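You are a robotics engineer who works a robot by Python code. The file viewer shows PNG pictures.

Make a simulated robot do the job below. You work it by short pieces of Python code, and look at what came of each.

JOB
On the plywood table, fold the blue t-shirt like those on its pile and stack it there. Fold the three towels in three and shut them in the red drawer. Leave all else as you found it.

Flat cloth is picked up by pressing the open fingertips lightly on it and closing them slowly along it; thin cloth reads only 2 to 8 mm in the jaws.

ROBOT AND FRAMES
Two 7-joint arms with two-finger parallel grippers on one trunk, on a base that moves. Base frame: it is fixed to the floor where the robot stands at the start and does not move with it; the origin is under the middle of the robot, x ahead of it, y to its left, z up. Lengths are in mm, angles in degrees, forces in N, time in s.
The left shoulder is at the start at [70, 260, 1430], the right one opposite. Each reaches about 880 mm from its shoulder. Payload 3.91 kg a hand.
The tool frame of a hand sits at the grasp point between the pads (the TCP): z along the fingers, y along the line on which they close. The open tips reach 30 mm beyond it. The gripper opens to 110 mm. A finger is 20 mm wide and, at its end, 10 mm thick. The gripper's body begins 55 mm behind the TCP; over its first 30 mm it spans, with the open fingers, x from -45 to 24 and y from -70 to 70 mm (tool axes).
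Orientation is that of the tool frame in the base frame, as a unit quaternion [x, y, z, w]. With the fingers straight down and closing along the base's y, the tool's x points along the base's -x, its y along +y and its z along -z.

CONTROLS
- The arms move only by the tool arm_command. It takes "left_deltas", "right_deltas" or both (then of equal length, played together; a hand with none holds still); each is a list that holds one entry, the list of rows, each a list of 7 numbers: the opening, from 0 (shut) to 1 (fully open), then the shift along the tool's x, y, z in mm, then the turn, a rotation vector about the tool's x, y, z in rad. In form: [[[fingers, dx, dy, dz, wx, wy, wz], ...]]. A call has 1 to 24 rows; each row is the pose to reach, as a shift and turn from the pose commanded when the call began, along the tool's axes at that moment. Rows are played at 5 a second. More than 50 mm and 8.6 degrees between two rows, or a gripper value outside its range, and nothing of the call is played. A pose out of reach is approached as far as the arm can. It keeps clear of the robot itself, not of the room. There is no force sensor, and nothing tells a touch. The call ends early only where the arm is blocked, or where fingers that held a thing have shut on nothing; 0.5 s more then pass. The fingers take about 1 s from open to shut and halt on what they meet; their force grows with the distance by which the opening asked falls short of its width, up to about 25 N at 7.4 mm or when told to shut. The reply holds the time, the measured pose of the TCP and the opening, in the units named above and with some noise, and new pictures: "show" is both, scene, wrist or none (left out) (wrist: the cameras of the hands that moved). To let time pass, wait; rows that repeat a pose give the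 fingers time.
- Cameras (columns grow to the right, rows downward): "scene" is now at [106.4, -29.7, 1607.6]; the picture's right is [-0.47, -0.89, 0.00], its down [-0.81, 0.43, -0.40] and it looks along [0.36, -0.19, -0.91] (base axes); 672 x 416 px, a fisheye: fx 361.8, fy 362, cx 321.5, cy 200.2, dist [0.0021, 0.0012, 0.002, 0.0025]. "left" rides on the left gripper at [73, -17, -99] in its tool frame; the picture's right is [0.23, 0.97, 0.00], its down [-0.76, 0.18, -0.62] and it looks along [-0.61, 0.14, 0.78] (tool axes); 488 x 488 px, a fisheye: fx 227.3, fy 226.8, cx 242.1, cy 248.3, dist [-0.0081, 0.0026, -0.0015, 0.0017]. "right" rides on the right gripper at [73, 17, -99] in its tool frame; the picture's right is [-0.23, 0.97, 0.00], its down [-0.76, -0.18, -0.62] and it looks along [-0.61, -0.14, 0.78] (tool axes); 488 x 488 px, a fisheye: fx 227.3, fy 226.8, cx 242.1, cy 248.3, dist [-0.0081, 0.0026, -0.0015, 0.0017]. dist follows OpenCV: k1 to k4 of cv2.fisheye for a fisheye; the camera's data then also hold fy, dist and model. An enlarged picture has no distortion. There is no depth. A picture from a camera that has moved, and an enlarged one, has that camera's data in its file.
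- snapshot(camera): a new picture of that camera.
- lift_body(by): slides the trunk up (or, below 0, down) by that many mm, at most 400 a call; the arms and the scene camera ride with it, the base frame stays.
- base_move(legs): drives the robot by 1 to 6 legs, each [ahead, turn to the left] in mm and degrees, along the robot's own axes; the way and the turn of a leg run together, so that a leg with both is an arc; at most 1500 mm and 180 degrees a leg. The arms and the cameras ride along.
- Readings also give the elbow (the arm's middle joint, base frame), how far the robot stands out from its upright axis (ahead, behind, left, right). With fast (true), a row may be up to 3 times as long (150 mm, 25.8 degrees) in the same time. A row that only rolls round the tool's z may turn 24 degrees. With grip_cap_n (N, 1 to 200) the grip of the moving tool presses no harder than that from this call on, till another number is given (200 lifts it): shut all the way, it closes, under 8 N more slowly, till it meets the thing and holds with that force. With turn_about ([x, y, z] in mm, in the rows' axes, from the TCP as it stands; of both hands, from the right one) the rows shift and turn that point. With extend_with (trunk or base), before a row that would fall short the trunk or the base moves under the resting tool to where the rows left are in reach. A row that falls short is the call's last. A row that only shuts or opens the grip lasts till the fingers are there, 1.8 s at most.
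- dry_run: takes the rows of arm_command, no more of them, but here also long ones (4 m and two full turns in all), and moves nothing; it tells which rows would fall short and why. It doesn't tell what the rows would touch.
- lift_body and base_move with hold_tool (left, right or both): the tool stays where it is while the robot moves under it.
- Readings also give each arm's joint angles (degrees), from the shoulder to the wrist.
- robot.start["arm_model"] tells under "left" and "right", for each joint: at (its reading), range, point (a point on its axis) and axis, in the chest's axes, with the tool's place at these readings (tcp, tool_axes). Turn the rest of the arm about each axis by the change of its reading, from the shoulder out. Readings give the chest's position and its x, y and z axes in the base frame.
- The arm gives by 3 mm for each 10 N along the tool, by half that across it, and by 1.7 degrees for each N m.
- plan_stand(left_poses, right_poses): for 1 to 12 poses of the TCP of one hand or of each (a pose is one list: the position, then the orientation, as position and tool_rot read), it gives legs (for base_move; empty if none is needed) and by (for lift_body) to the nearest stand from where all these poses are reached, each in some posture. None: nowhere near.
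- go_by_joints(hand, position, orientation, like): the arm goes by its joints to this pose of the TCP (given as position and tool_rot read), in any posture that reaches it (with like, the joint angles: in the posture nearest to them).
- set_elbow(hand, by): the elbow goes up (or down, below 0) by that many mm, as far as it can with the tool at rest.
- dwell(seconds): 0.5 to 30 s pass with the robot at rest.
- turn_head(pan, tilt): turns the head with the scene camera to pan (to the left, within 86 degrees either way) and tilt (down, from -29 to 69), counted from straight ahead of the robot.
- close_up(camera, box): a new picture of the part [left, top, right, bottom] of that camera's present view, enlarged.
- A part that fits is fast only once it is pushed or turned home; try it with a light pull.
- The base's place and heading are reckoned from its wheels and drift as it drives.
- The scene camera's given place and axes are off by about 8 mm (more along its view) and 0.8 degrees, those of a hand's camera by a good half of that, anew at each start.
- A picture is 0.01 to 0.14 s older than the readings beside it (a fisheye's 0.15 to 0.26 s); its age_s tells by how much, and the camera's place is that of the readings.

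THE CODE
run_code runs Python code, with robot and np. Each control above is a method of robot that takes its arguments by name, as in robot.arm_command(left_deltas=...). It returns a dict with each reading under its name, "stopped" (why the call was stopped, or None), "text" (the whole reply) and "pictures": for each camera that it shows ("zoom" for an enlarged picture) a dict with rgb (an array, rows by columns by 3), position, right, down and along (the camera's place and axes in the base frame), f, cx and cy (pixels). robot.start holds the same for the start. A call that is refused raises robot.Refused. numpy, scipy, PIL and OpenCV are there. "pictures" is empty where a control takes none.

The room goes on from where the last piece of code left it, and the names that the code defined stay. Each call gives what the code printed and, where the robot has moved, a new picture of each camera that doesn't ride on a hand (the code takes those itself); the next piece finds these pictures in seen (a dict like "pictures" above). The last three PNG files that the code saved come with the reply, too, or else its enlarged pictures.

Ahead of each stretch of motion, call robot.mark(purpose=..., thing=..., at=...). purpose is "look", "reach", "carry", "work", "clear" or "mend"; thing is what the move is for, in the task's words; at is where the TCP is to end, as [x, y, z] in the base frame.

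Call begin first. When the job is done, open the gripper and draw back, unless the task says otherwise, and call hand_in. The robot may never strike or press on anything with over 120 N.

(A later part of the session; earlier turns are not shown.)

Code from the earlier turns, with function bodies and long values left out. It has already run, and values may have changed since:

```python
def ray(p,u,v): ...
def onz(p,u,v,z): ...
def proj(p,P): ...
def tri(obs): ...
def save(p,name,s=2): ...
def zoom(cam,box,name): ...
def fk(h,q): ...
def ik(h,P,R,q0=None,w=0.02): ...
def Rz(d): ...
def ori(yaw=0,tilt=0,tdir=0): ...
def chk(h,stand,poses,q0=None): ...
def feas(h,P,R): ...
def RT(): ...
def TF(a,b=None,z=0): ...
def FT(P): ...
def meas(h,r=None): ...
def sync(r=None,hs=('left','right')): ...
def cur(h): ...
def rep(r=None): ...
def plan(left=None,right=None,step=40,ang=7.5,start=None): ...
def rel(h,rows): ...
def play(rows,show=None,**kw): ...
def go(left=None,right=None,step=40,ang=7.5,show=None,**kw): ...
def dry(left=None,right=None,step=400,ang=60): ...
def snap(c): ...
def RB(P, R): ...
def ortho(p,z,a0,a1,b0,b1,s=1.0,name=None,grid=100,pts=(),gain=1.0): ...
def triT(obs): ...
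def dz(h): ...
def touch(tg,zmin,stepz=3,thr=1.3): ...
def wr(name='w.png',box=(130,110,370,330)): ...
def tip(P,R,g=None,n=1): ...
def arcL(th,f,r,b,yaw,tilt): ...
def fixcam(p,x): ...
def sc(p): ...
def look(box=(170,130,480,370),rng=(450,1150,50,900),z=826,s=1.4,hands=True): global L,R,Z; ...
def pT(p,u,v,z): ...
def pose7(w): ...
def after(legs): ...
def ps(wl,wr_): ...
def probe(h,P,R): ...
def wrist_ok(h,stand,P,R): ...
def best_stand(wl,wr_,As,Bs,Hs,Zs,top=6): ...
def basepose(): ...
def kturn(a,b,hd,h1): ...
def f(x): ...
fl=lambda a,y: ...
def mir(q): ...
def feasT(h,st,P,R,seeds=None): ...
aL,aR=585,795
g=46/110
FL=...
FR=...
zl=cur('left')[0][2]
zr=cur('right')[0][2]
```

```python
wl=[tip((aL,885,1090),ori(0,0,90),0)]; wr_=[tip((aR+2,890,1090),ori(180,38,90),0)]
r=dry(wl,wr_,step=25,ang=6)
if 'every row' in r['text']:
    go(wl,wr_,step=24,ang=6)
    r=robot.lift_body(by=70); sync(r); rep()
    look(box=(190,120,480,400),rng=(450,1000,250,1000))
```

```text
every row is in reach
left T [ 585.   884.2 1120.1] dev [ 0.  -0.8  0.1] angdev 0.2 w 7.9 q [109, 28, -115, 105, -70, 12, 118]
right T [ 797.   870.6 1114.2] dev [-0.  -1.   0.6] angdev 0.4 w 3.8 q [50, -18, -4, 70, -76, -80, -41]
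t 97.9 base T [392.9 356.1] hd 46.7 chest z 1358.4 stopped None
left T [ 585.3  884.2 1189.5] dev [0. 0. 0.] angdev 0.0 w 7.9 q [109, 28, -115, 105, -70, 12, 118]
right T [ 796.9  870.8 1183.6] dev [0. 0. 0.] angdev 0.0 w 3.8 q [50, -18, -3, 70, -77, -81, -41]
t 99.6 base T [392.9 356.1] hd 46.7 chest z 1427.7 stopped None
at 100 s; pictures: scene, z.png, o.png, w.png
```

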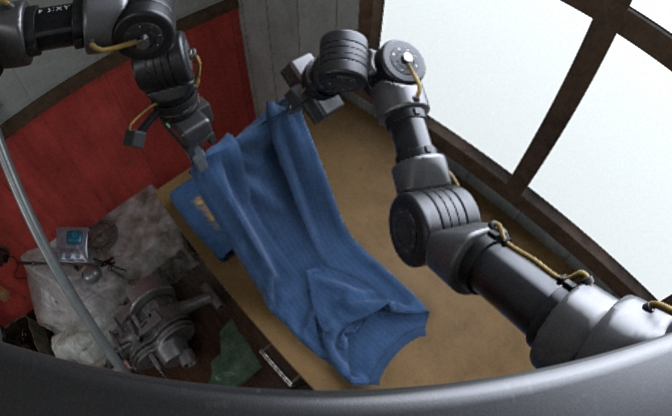

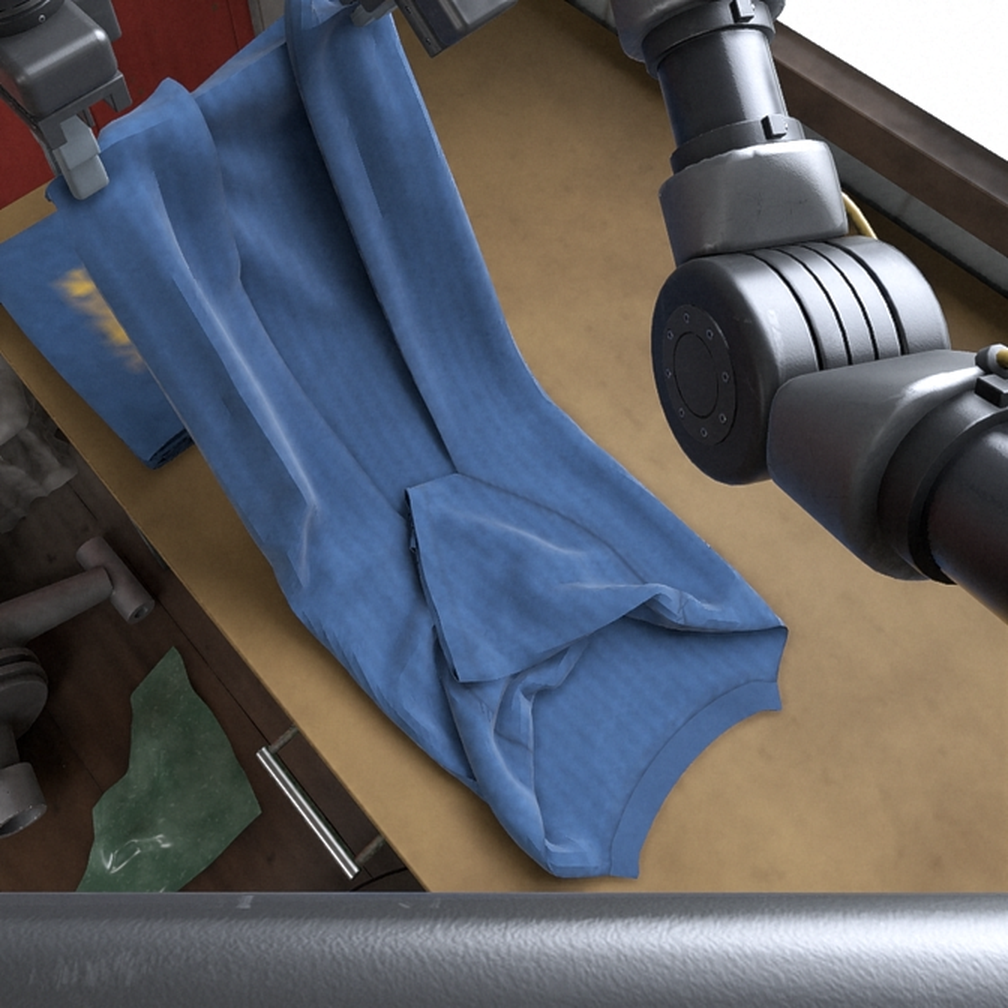

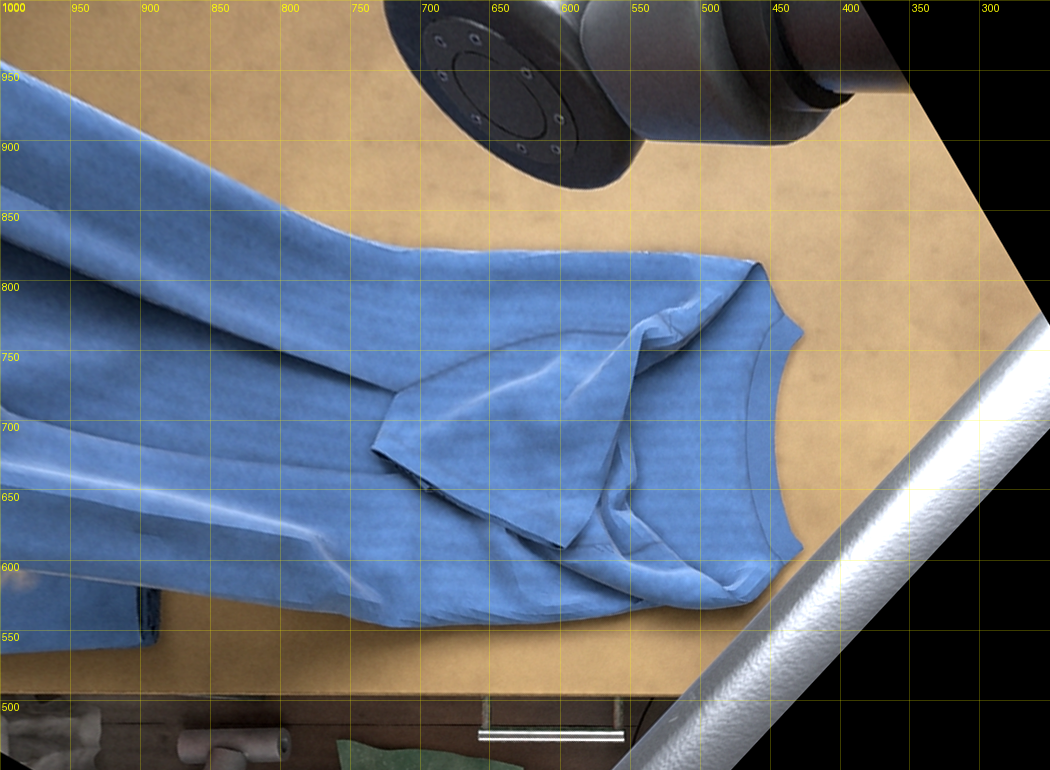

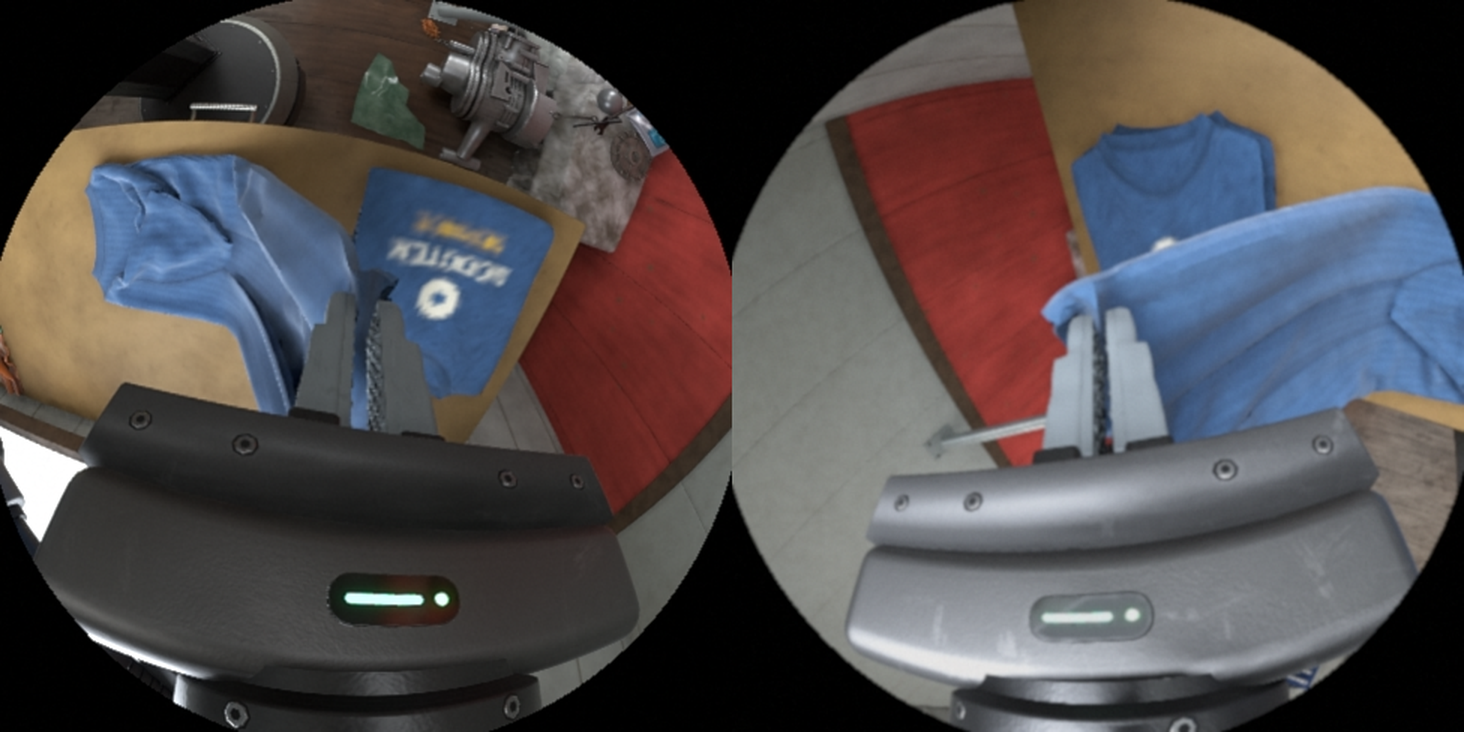

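```python
wl=[tip((aL,850,1105),ori(-5),0),tip((aL,780,1098),ori(-12),0),tip((aL,640,995),ori(-22,0,90),0),tip((aL,530,875),ori(-15,10,70),0)]
wr_=[tip((aR+2,852,1105),ori(180,38,90),0),tip((aR+2,782,1098),ori(180,40,90),0),tip((aR+2,642,995),ori(180,36,90),0),tip((aR+2,532,875),ori(180,34,90),0)]
r=dry(wl+[tip((aL,495,848),ori(-10,15,70),0)],wr_+[tip((aR+2,497,848),ori(180,34,90),0)],step=30,ang=6)
if 'every row' in r['text']:
    go(wl,wr_,step=25,ang=6)
    look(box=(190,120,480,400),rng=(450,1000,250,1000))
```

```text
left hand would fall short: row 17, 18, 19, 20 (row 17: the arm would meet the other arm; short by 8.0 mm and 1.0 degrees; another posture of the arm reaches the last pose; with extend_with the robot looks for a place from which the rows are in reach)
at 100 s; pictures: scene
```

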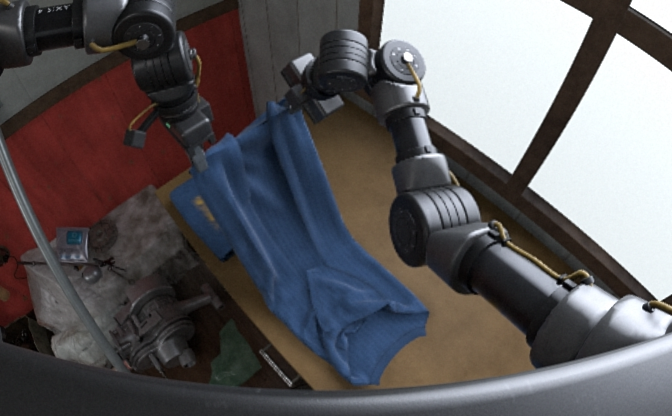

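```python
opts=[]
for lo in [(ori(-25,-5,90),ori(-22,0),ori(-20,5,70)),(ori(-28,-10,90),ori(-25,0,90),ori(-25,0,70)),(ori(-22,8,0),ori(-20,10,20),ori(-15,12,30))]:
  for ro in [(36,90),(36,115),(20,120)]:
    wl=[tip((aL,850,1105),ori(-5),0),tip((aL,780,1098),ori(-12),0),tip((aL,640,995),lo[0],0),tip((aL,530,875),lo[1],0),tip((aL,495,848),lo[2],0)]
    wr_=[tip((aR+2,852,1105),ori(180,38,90),0),tip((aR+2,782,1098),ori(180,40,90),0),tip((aR+2,642,995),ori(180,*ro),0),tip((aR+2,532,875),ori(180,*ro),0),tip((aR+2,497,848),ori(180,*ro),0)]
    print(len(opts),end=' '); r=dry(wl,wr_,step=30,ang=6); opts.append((wl,wr_))
```

```text
0 every row is in reach
1 left hand would fall short: row 18, 19, 20 (row 18: the arm would meet the other arm; short by 22.0 mm and 1.0 degrees; another posture of the arm reaches the last pose; with extend_with the robot looks for a place from which the rows are in reach)
2 left hand would fall short: row 18, 19, 20 (row 18: the arm would meet the other arm; short by 24.0 mm and 1.0 degrees; another posture of the arm reaches the last pose; with extend_with the robot looks for a place from which the rows are in reach)
3 every row is in reach
4 left hand would fall short: row 18, 19, 20 (row 18: the arm would meet the other arm; short by 18.0 mm and 1.0 degrees; another posture of the arm reaches the last pose; with extend_with the robot looks for a place from which the rows are in reach)
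5 left hand would fall short: row 18, 19, 20 (row 18: the arm would meet the other arm; short by 22.0 mm and 1.0 degrees; another posture of the arm reaches the last pose; with extend_with the robot looks for a place from which the rows are in reach)
6 every row is in reach
7 left hand would fall short: row 18, 19, 20 (row 18: the arm would meet the other arm; short by 18.0 mm and 0.0 degrees; another posture of the arm reaches the last pose; with extend_with the robot looks for a place from which the rows are in reach)
8 left hand would fall short: row 18, 19, 20 (row 18: the arm would meet the other arm; short by 22.0 mm and 1.0 degrees; another posture of the arm reaches the last pose; with extend_with the robot looks for a place from which the rows are in reach)
at 100 s; pictures: scene
```

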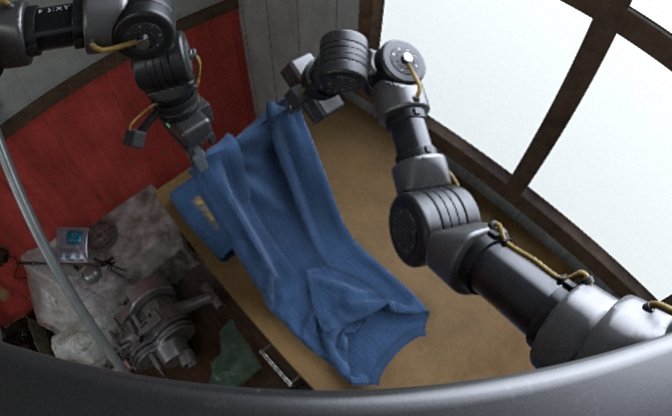

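```python
wl,wr_=opts[0]
go(wl[:4],wr_[:4],step=26,ang=6)
look(box=(190,120,480,400),rng=(450,1000,250,1000),z=835)
```

```text
left T [585.5 529.7 905.8] dev [ 0.5 -0.3  0.8] angdev 0.4 w 7.7 q [64, -12, -122, 99, -67, -29, 134]
right T [796.7 513.6 899.4] dev [-0.3 -0.7  0.1] angdev 0.3 w 3.8 q [16, 46, -62, 110, -19, -39, -39]
t 106.1 base T [392.9 356.1] hd 46.7 chest z 1429.0 stopped None
at 106 s; pictures: scene, z.png, o.png, w.png
```

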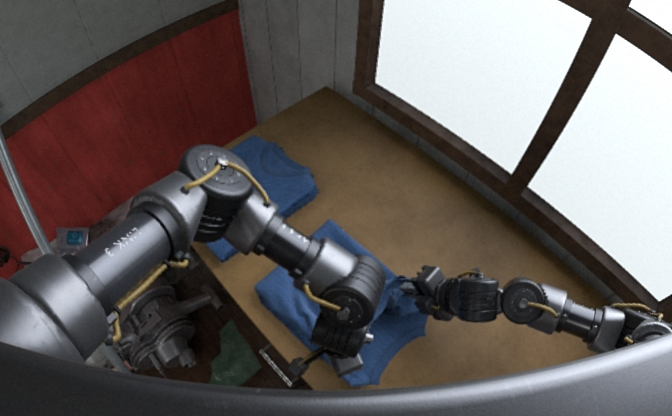

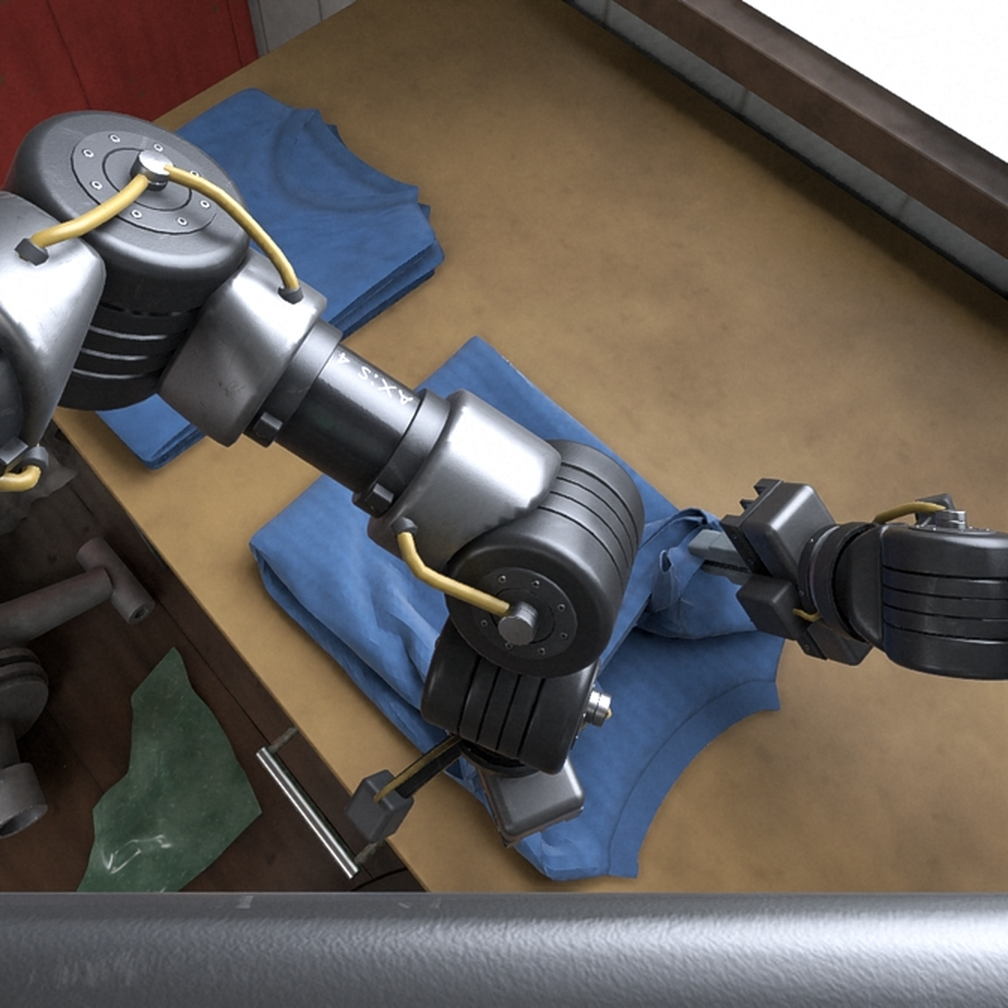

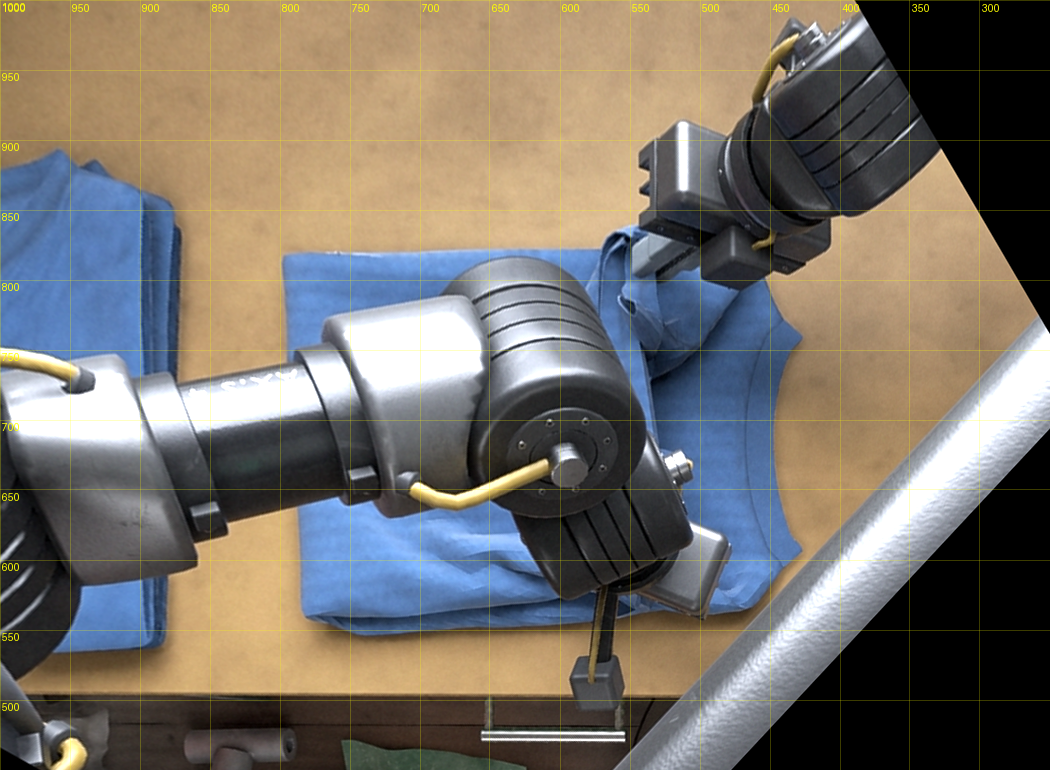

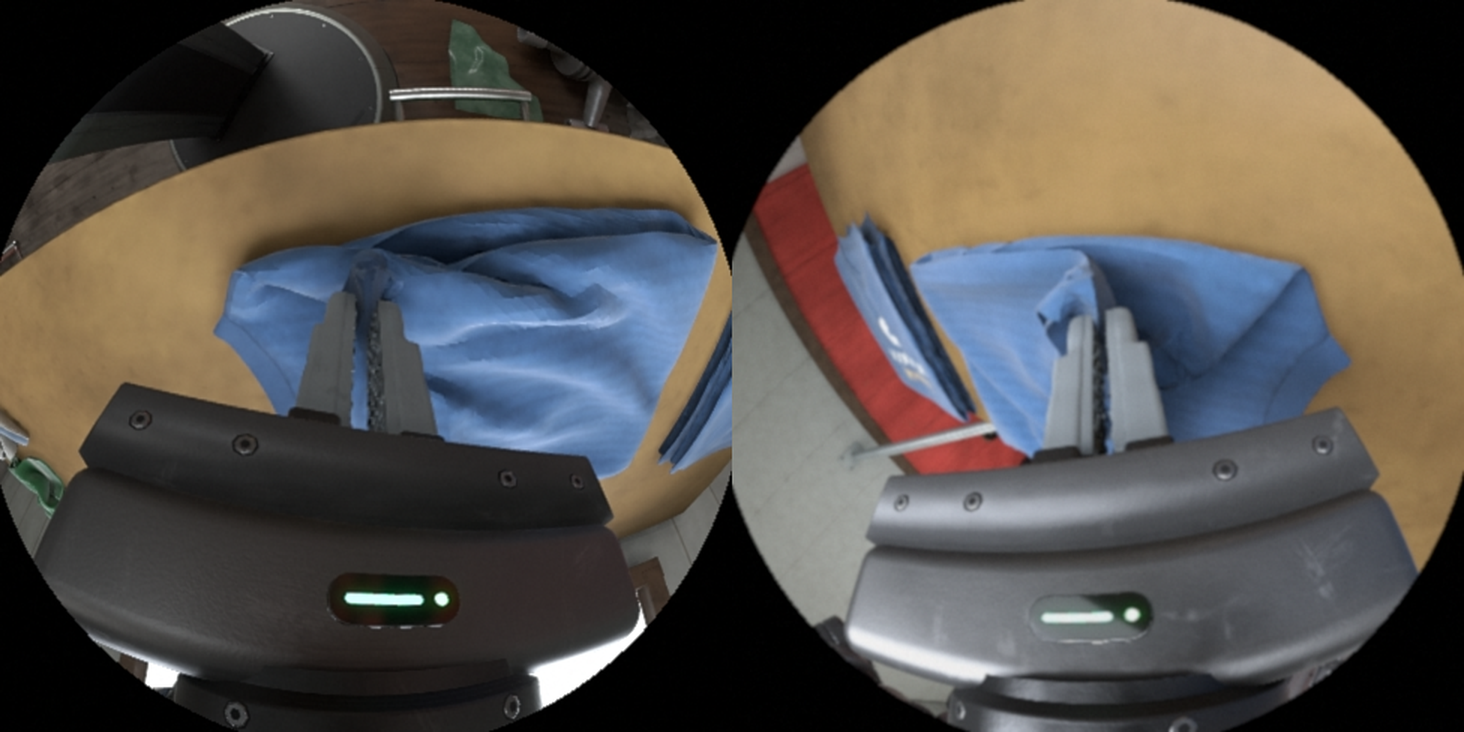

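```python
wl=[tip((aL-4,503,850),ori(-18,5,70),0)]; wr_=[tip((aR+2,495,847),ori(180,36,90),0)]
r=dry(wl,wr_,step=15,ang=6)
if 'every row' in r['text']:
    go(wl,wr_,step=15,ang=6)
    look(box=(230,190,450,400),rng=(450,950,350,900),z=835,s=1.8)
```

```text
every row is in reach
left T [581.5 499.9 880.9] dev [ 1.4 -0.6  1. ] angdev 0.4 w 7.7 q [58, -17, -124, 93, -72, -35, 141]
right T [796.7 476.5 872.1] dev [-0.3 -0.9  0.8] angdev 0.3 w 3.8 q [11, 48, -63, 108, -12, -34, -45]
t 107.4 base T [392.9 356.1] hd 46.7 chest z 1428.0 stopped None
at 108 s; pictures: scene, z.png, o.png, w.png
```

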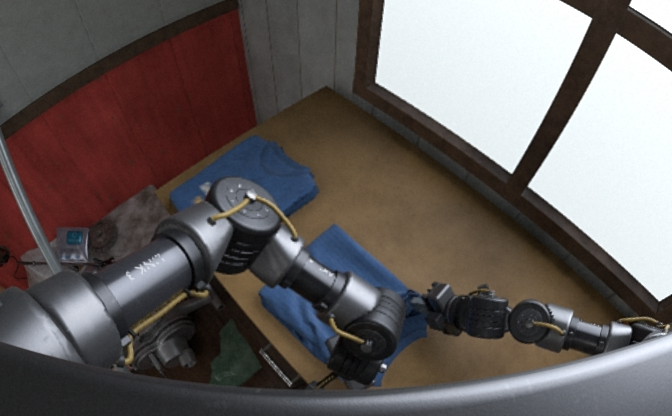

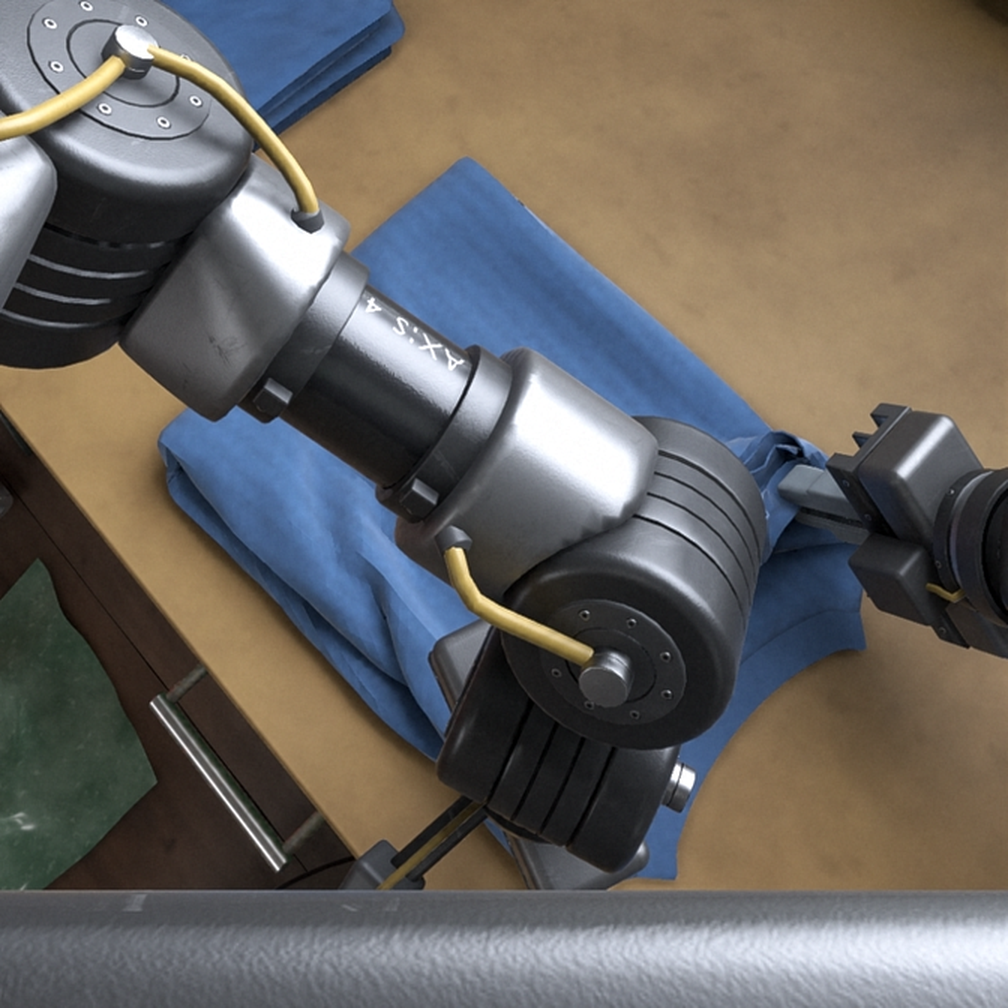

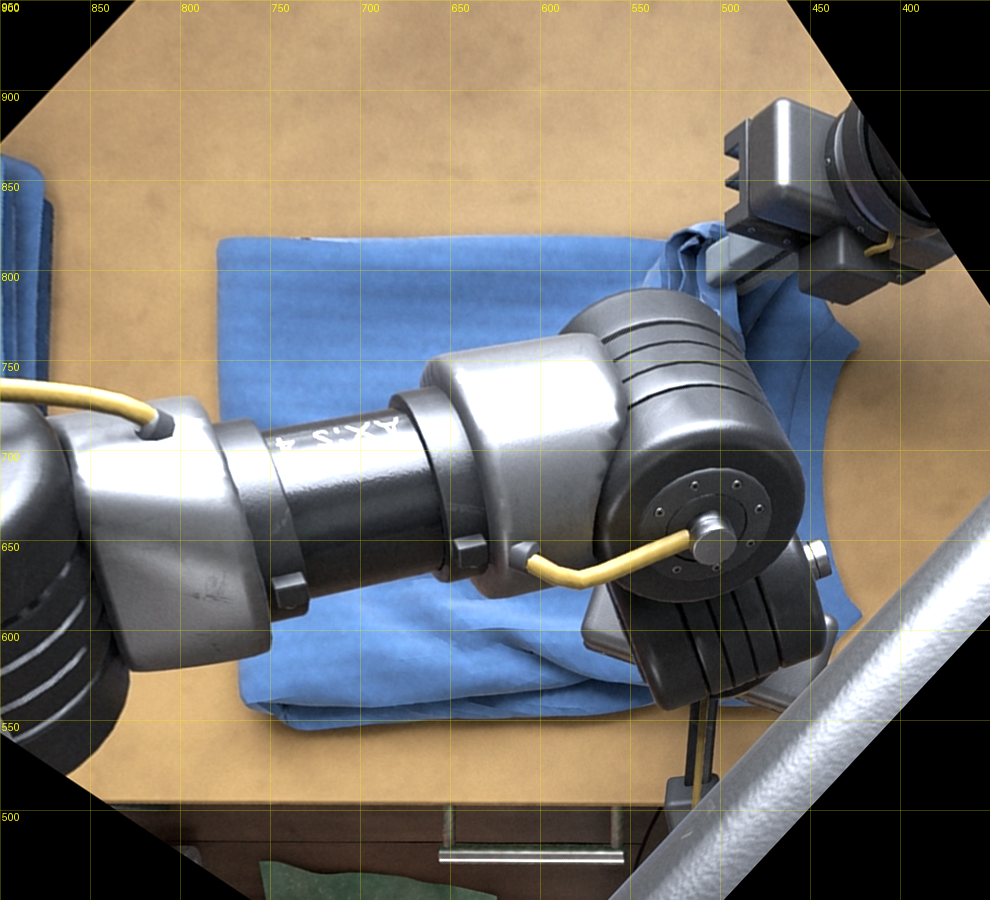

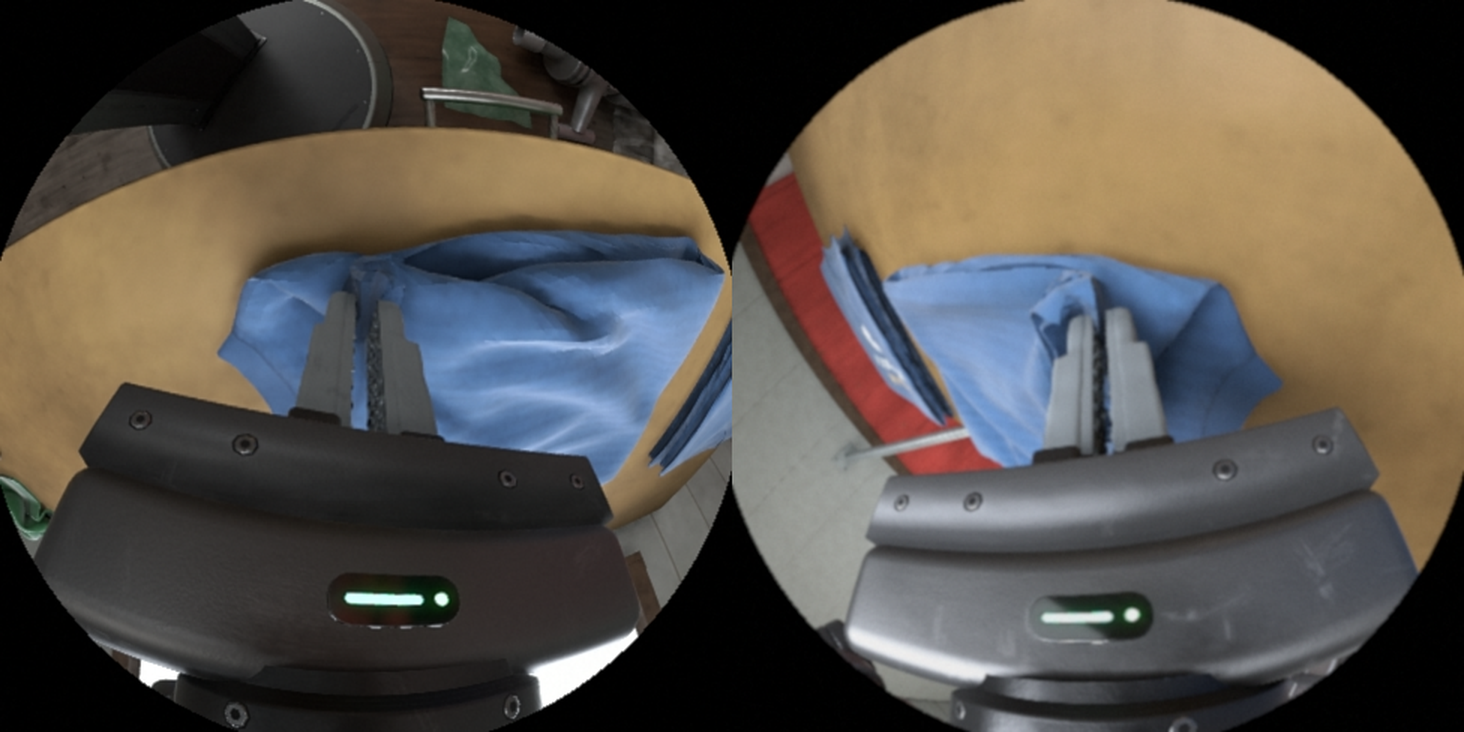

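```python
g=0.27
wl=[tip((aL-3,492,848),ori(-15,-3,90),g,3),tip((aL-1,452,846),ori(-12,-16,90),g),tip((aL+5,460,915),ori(-15,-16,90),g)]
wr_=[tip((aR+2,482,846),ori(180,24,90),g,3),tip((aR,436,844),ori(180,18,90),g),tip((aR+10,440,915),ori(180,18,90),g)]
r=dry(wl,wr_,step=22,ang=6)
if 'every row' in r['text']:
    robot.mark(purpose='clear',thing='blue t-shirt',at=TF(aL+5,468,944).tolist())
    go(wl,wr_,step=22,ang=6)
    look(box=(230,190,450,400),rng=(450,950,350,900),z=835,s=1.8)
```

```text
every row is in reach
left T [591.6 467.6 944.5] dev [ 1.6 -0.6  0.7] angdev 0.3 w 29.8 q [62, -8, -113, 104, -63, -24, 135]
right T [804.9 430.4 944.1] dev [-0.1 -0.3  0.6] angdev 0.4 w 30.0 q [27, 52, -63, 124, -61, -46, 0]
t 110.1 base T [392.9 356.1] hd 46.7 chest z 1428.1 stopped None
at 110 s; pictures: scene, z.png, o.png, w.png
```

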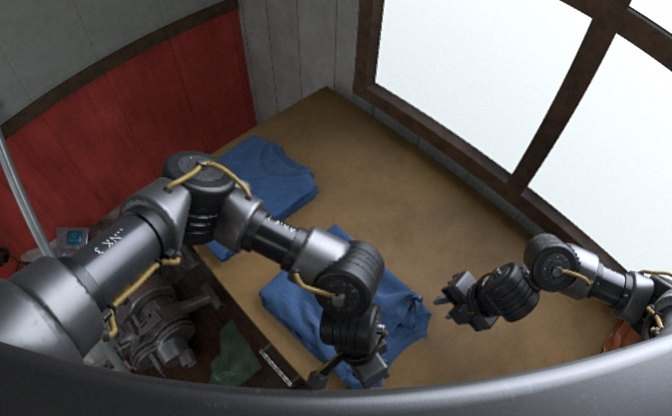

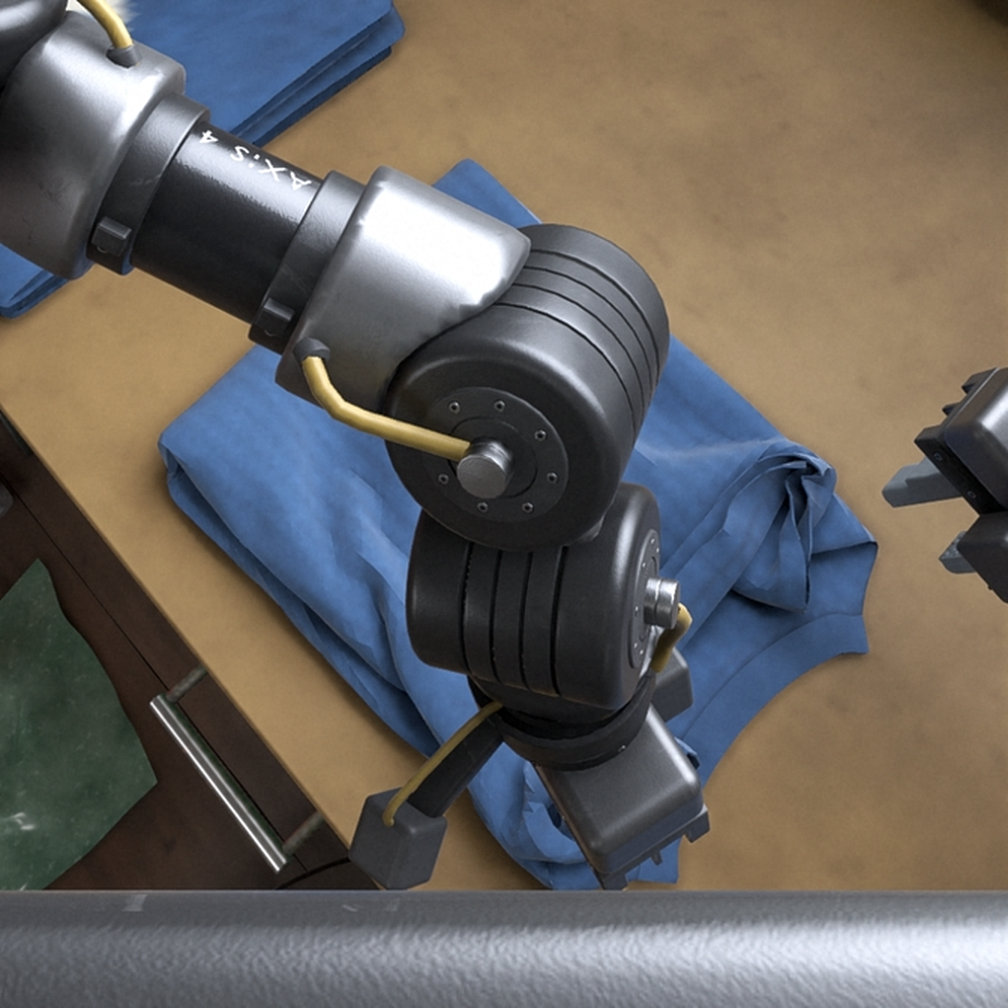

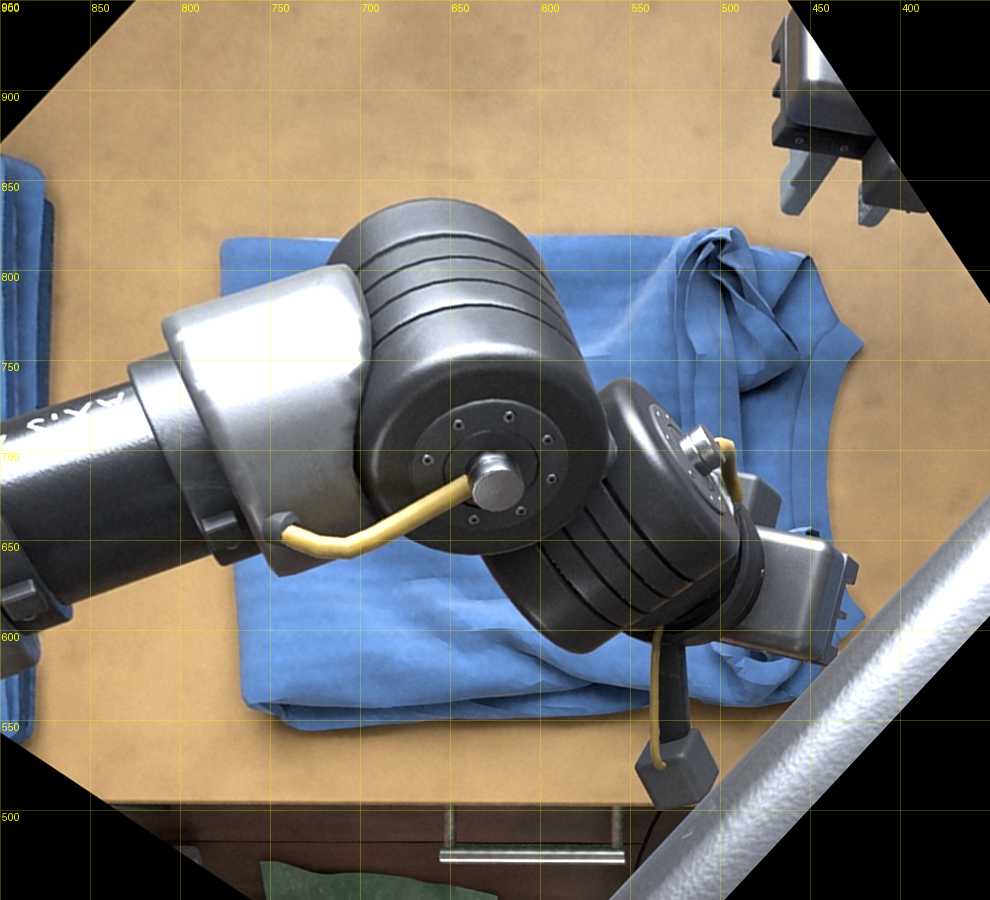

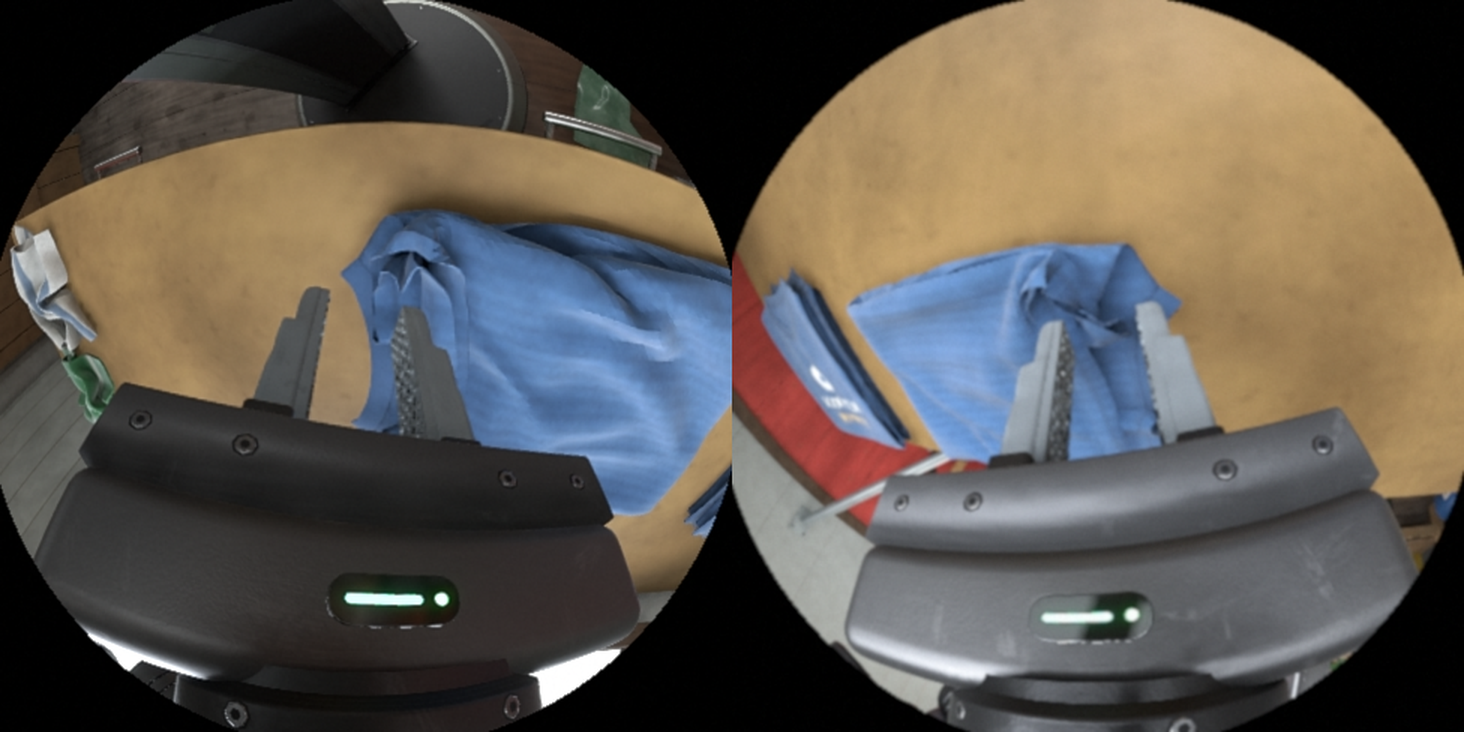

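```python
g=36/110
wl=[((590,620,945),ori(-8,-5,90),g),((592,748,900),ori(-2),g)]
wr_=[((815,600,945),ori(180,10,90),g),((785,757,900),ori(178),g)]
r=dry(wl+[((592,748,858),ori(-2),g)],wr_+[((785,757,858),ori(178),g)],step=40,ang=7)
S=sc(snap('scene')); ortho(S,0,50,700,600,1300,1.2,'floor.png',gain=2)
if 'every row' in r['text']:
    robot.mark(purpose='reach',thing='blue t-shirt',at=TF(592,748,862).tolist())
    go(wl,wr_,step=40,ang=7)
    look(box=(230,190,450,400),rng=(450,950,350,900),z=838,s=1.8)
```

```text
every row is in reach
left T [592.7 747.3 900.8] dev [ 0.7 -0.7  0.8] angdev 0.3 w 35.8 q [70, 14, -116, 92, -58, -20, 118]
right T [784.1 756.3 900.8] dev [-0.9 -0.7  0.8] angdev 0.3 w 36.0 q [63, -15, -92, 20, -66, -13, -8]
t 113.6 base T [392.9 356.1] hd 46.7 chest z 1429.0 stopped None
at 114 s; pictures: scene, z.png, o.png, w.png
```

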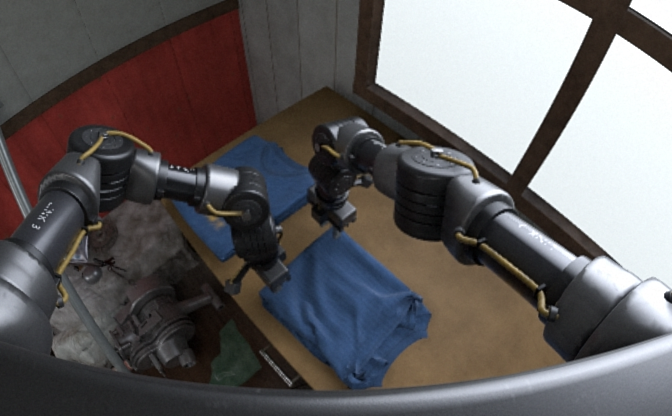

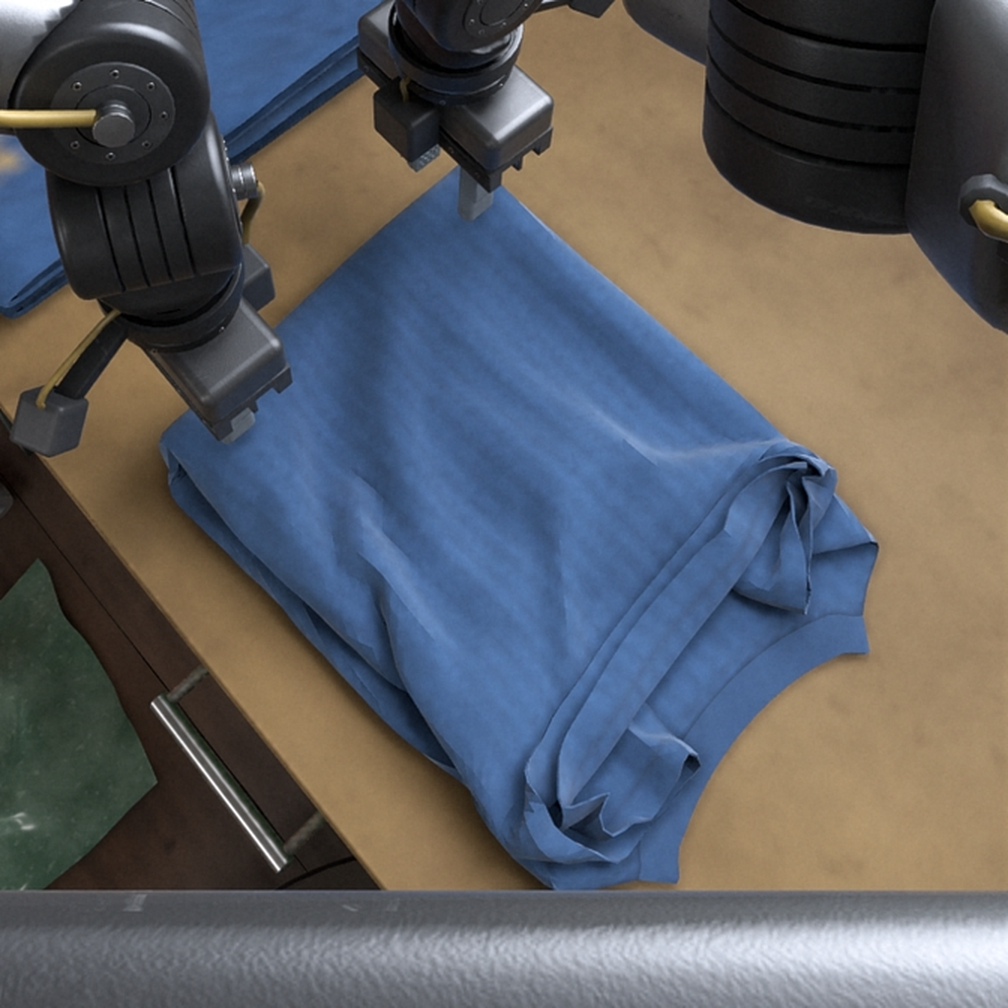

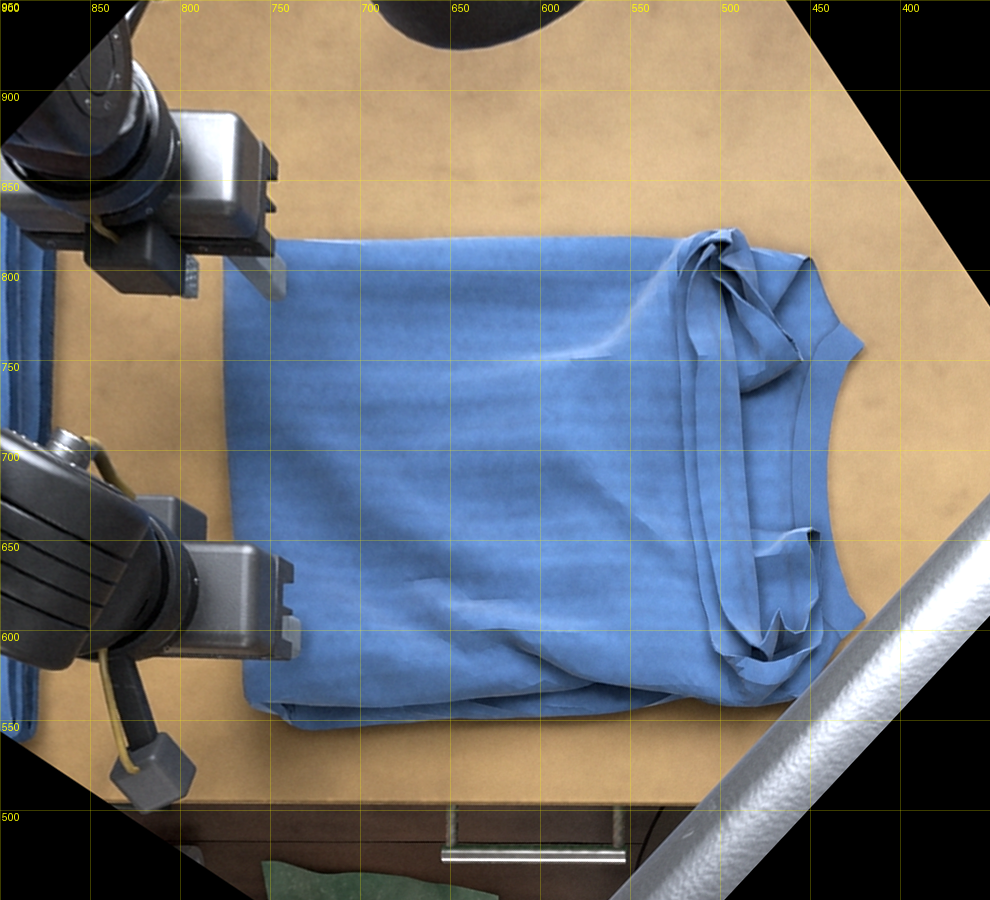

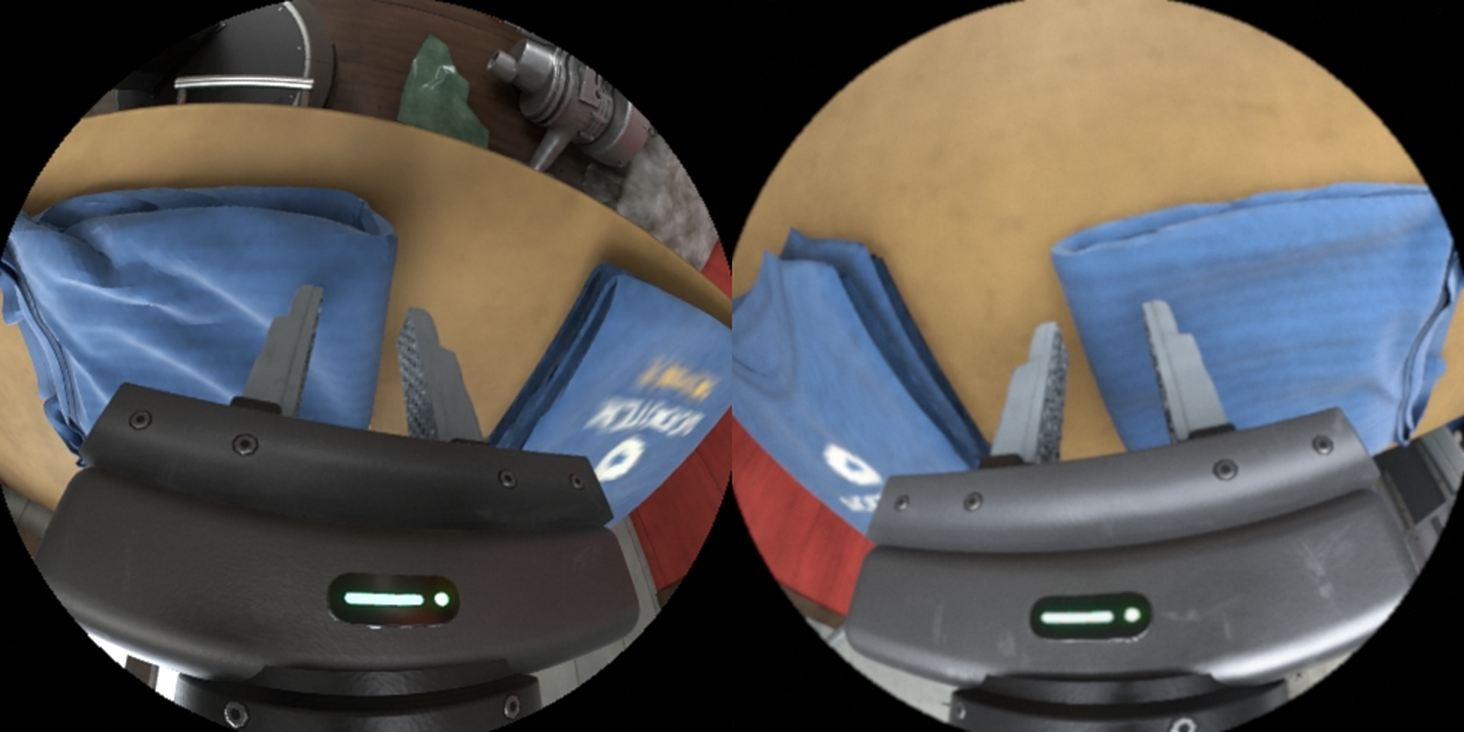

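```python
g=0.2
def stroke(a,y,b0,b1): return [tip((a,b0+30,868),ori(y,-12,90),g),tip((a,b0,841),ori(y,-14,90),g),tip((a,b1,839),ori(y,-16,90),g,4),tip((a,b1-5,880),ori(y,-14,90),g)]
wl=stroke(615,-8,525,442); wr_=stroke(770,178,535,445)
r=dry(wl,wr_,step=35,ang=6)
```

```text
every row is in reach
at 114 s; pictures: scene
```

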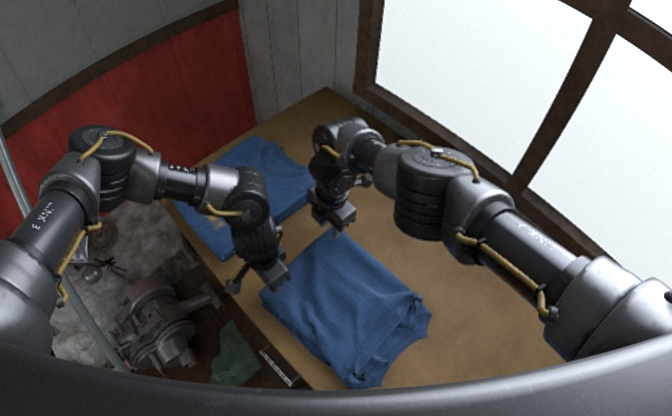

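```python
robot.mark(purpose='mend',thing='blue t-shirt',at=TF(615,450,868).tolist())
wl=stroke(615,-8,530,442); wr_=stroke(770,178,540,445)
go(wl[:2],wr_[:2],step=35,ang=6)
wr(box=(110,90,390,370))
```

```text
left T [616.1 537.1 871.4] dev [ 1.1 -0.2  1.3] angdev 0.2 w 21.8 q [59, -3, -116, 88, -55, -20, 122]
right T [768.9 547.1 870.9] dev [-1.1 -0.1  0.8] angdev 0.3 w 20.9 q [64, 10, -113, 79, -71, -13, 31]
t 116.1 base T [392.9 356.1] hd 46.7 chest z 1428.3 stopped None
at 116 s; pictures: scene, w.png
```

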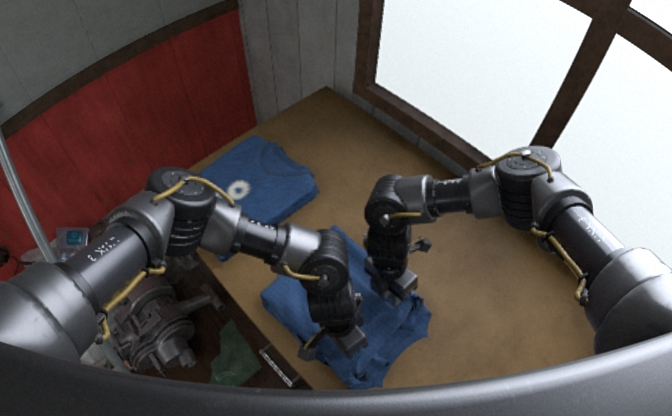

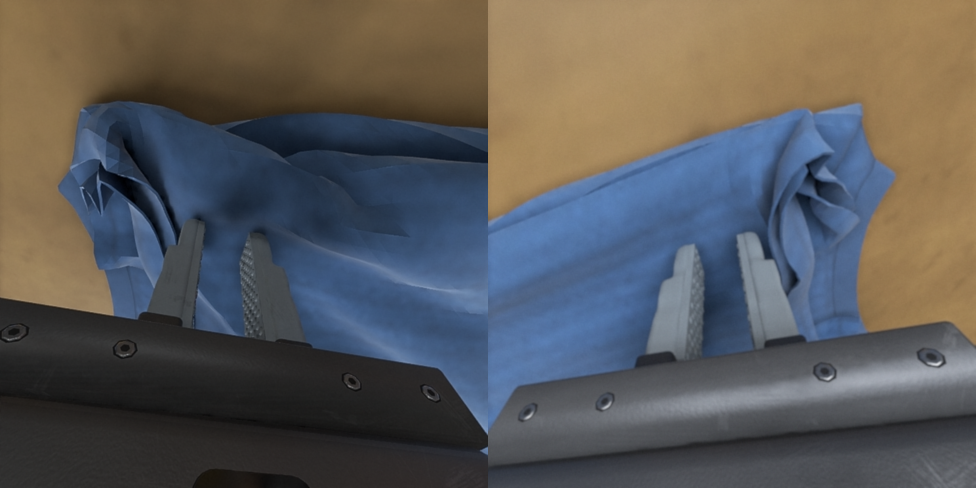

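```python
go([tip((615,480,843),ori(-8,-15,90),g)],[tip((770,488,837),ori(178,-15,90),g)],step=12,ang=6)
look(box=(230,190,450,400),rng=(450,950,350,900),z=838,s=1.8,hands=False); wr(box=(110,90,390,370))
```

```text
left T [616.1 487.4 872.6] dev [ 1.1 -0.4  0.6] angdev 0.2 w 21.8 q [56, -7, -115, 87, -56, -22, 125]
right T [769.2 495.6 866.8] dev [-0.8 -0.1  0.8] angdev 0.3 w 21.1 q [62, 15, -114, 88, -71, -17, 35]
t 118.3 base T [392.9 356.1] hd 46.7 chest z 1428.3 stopped None
at 118 s; pictures: scene, z.png, o.png, w.png
```

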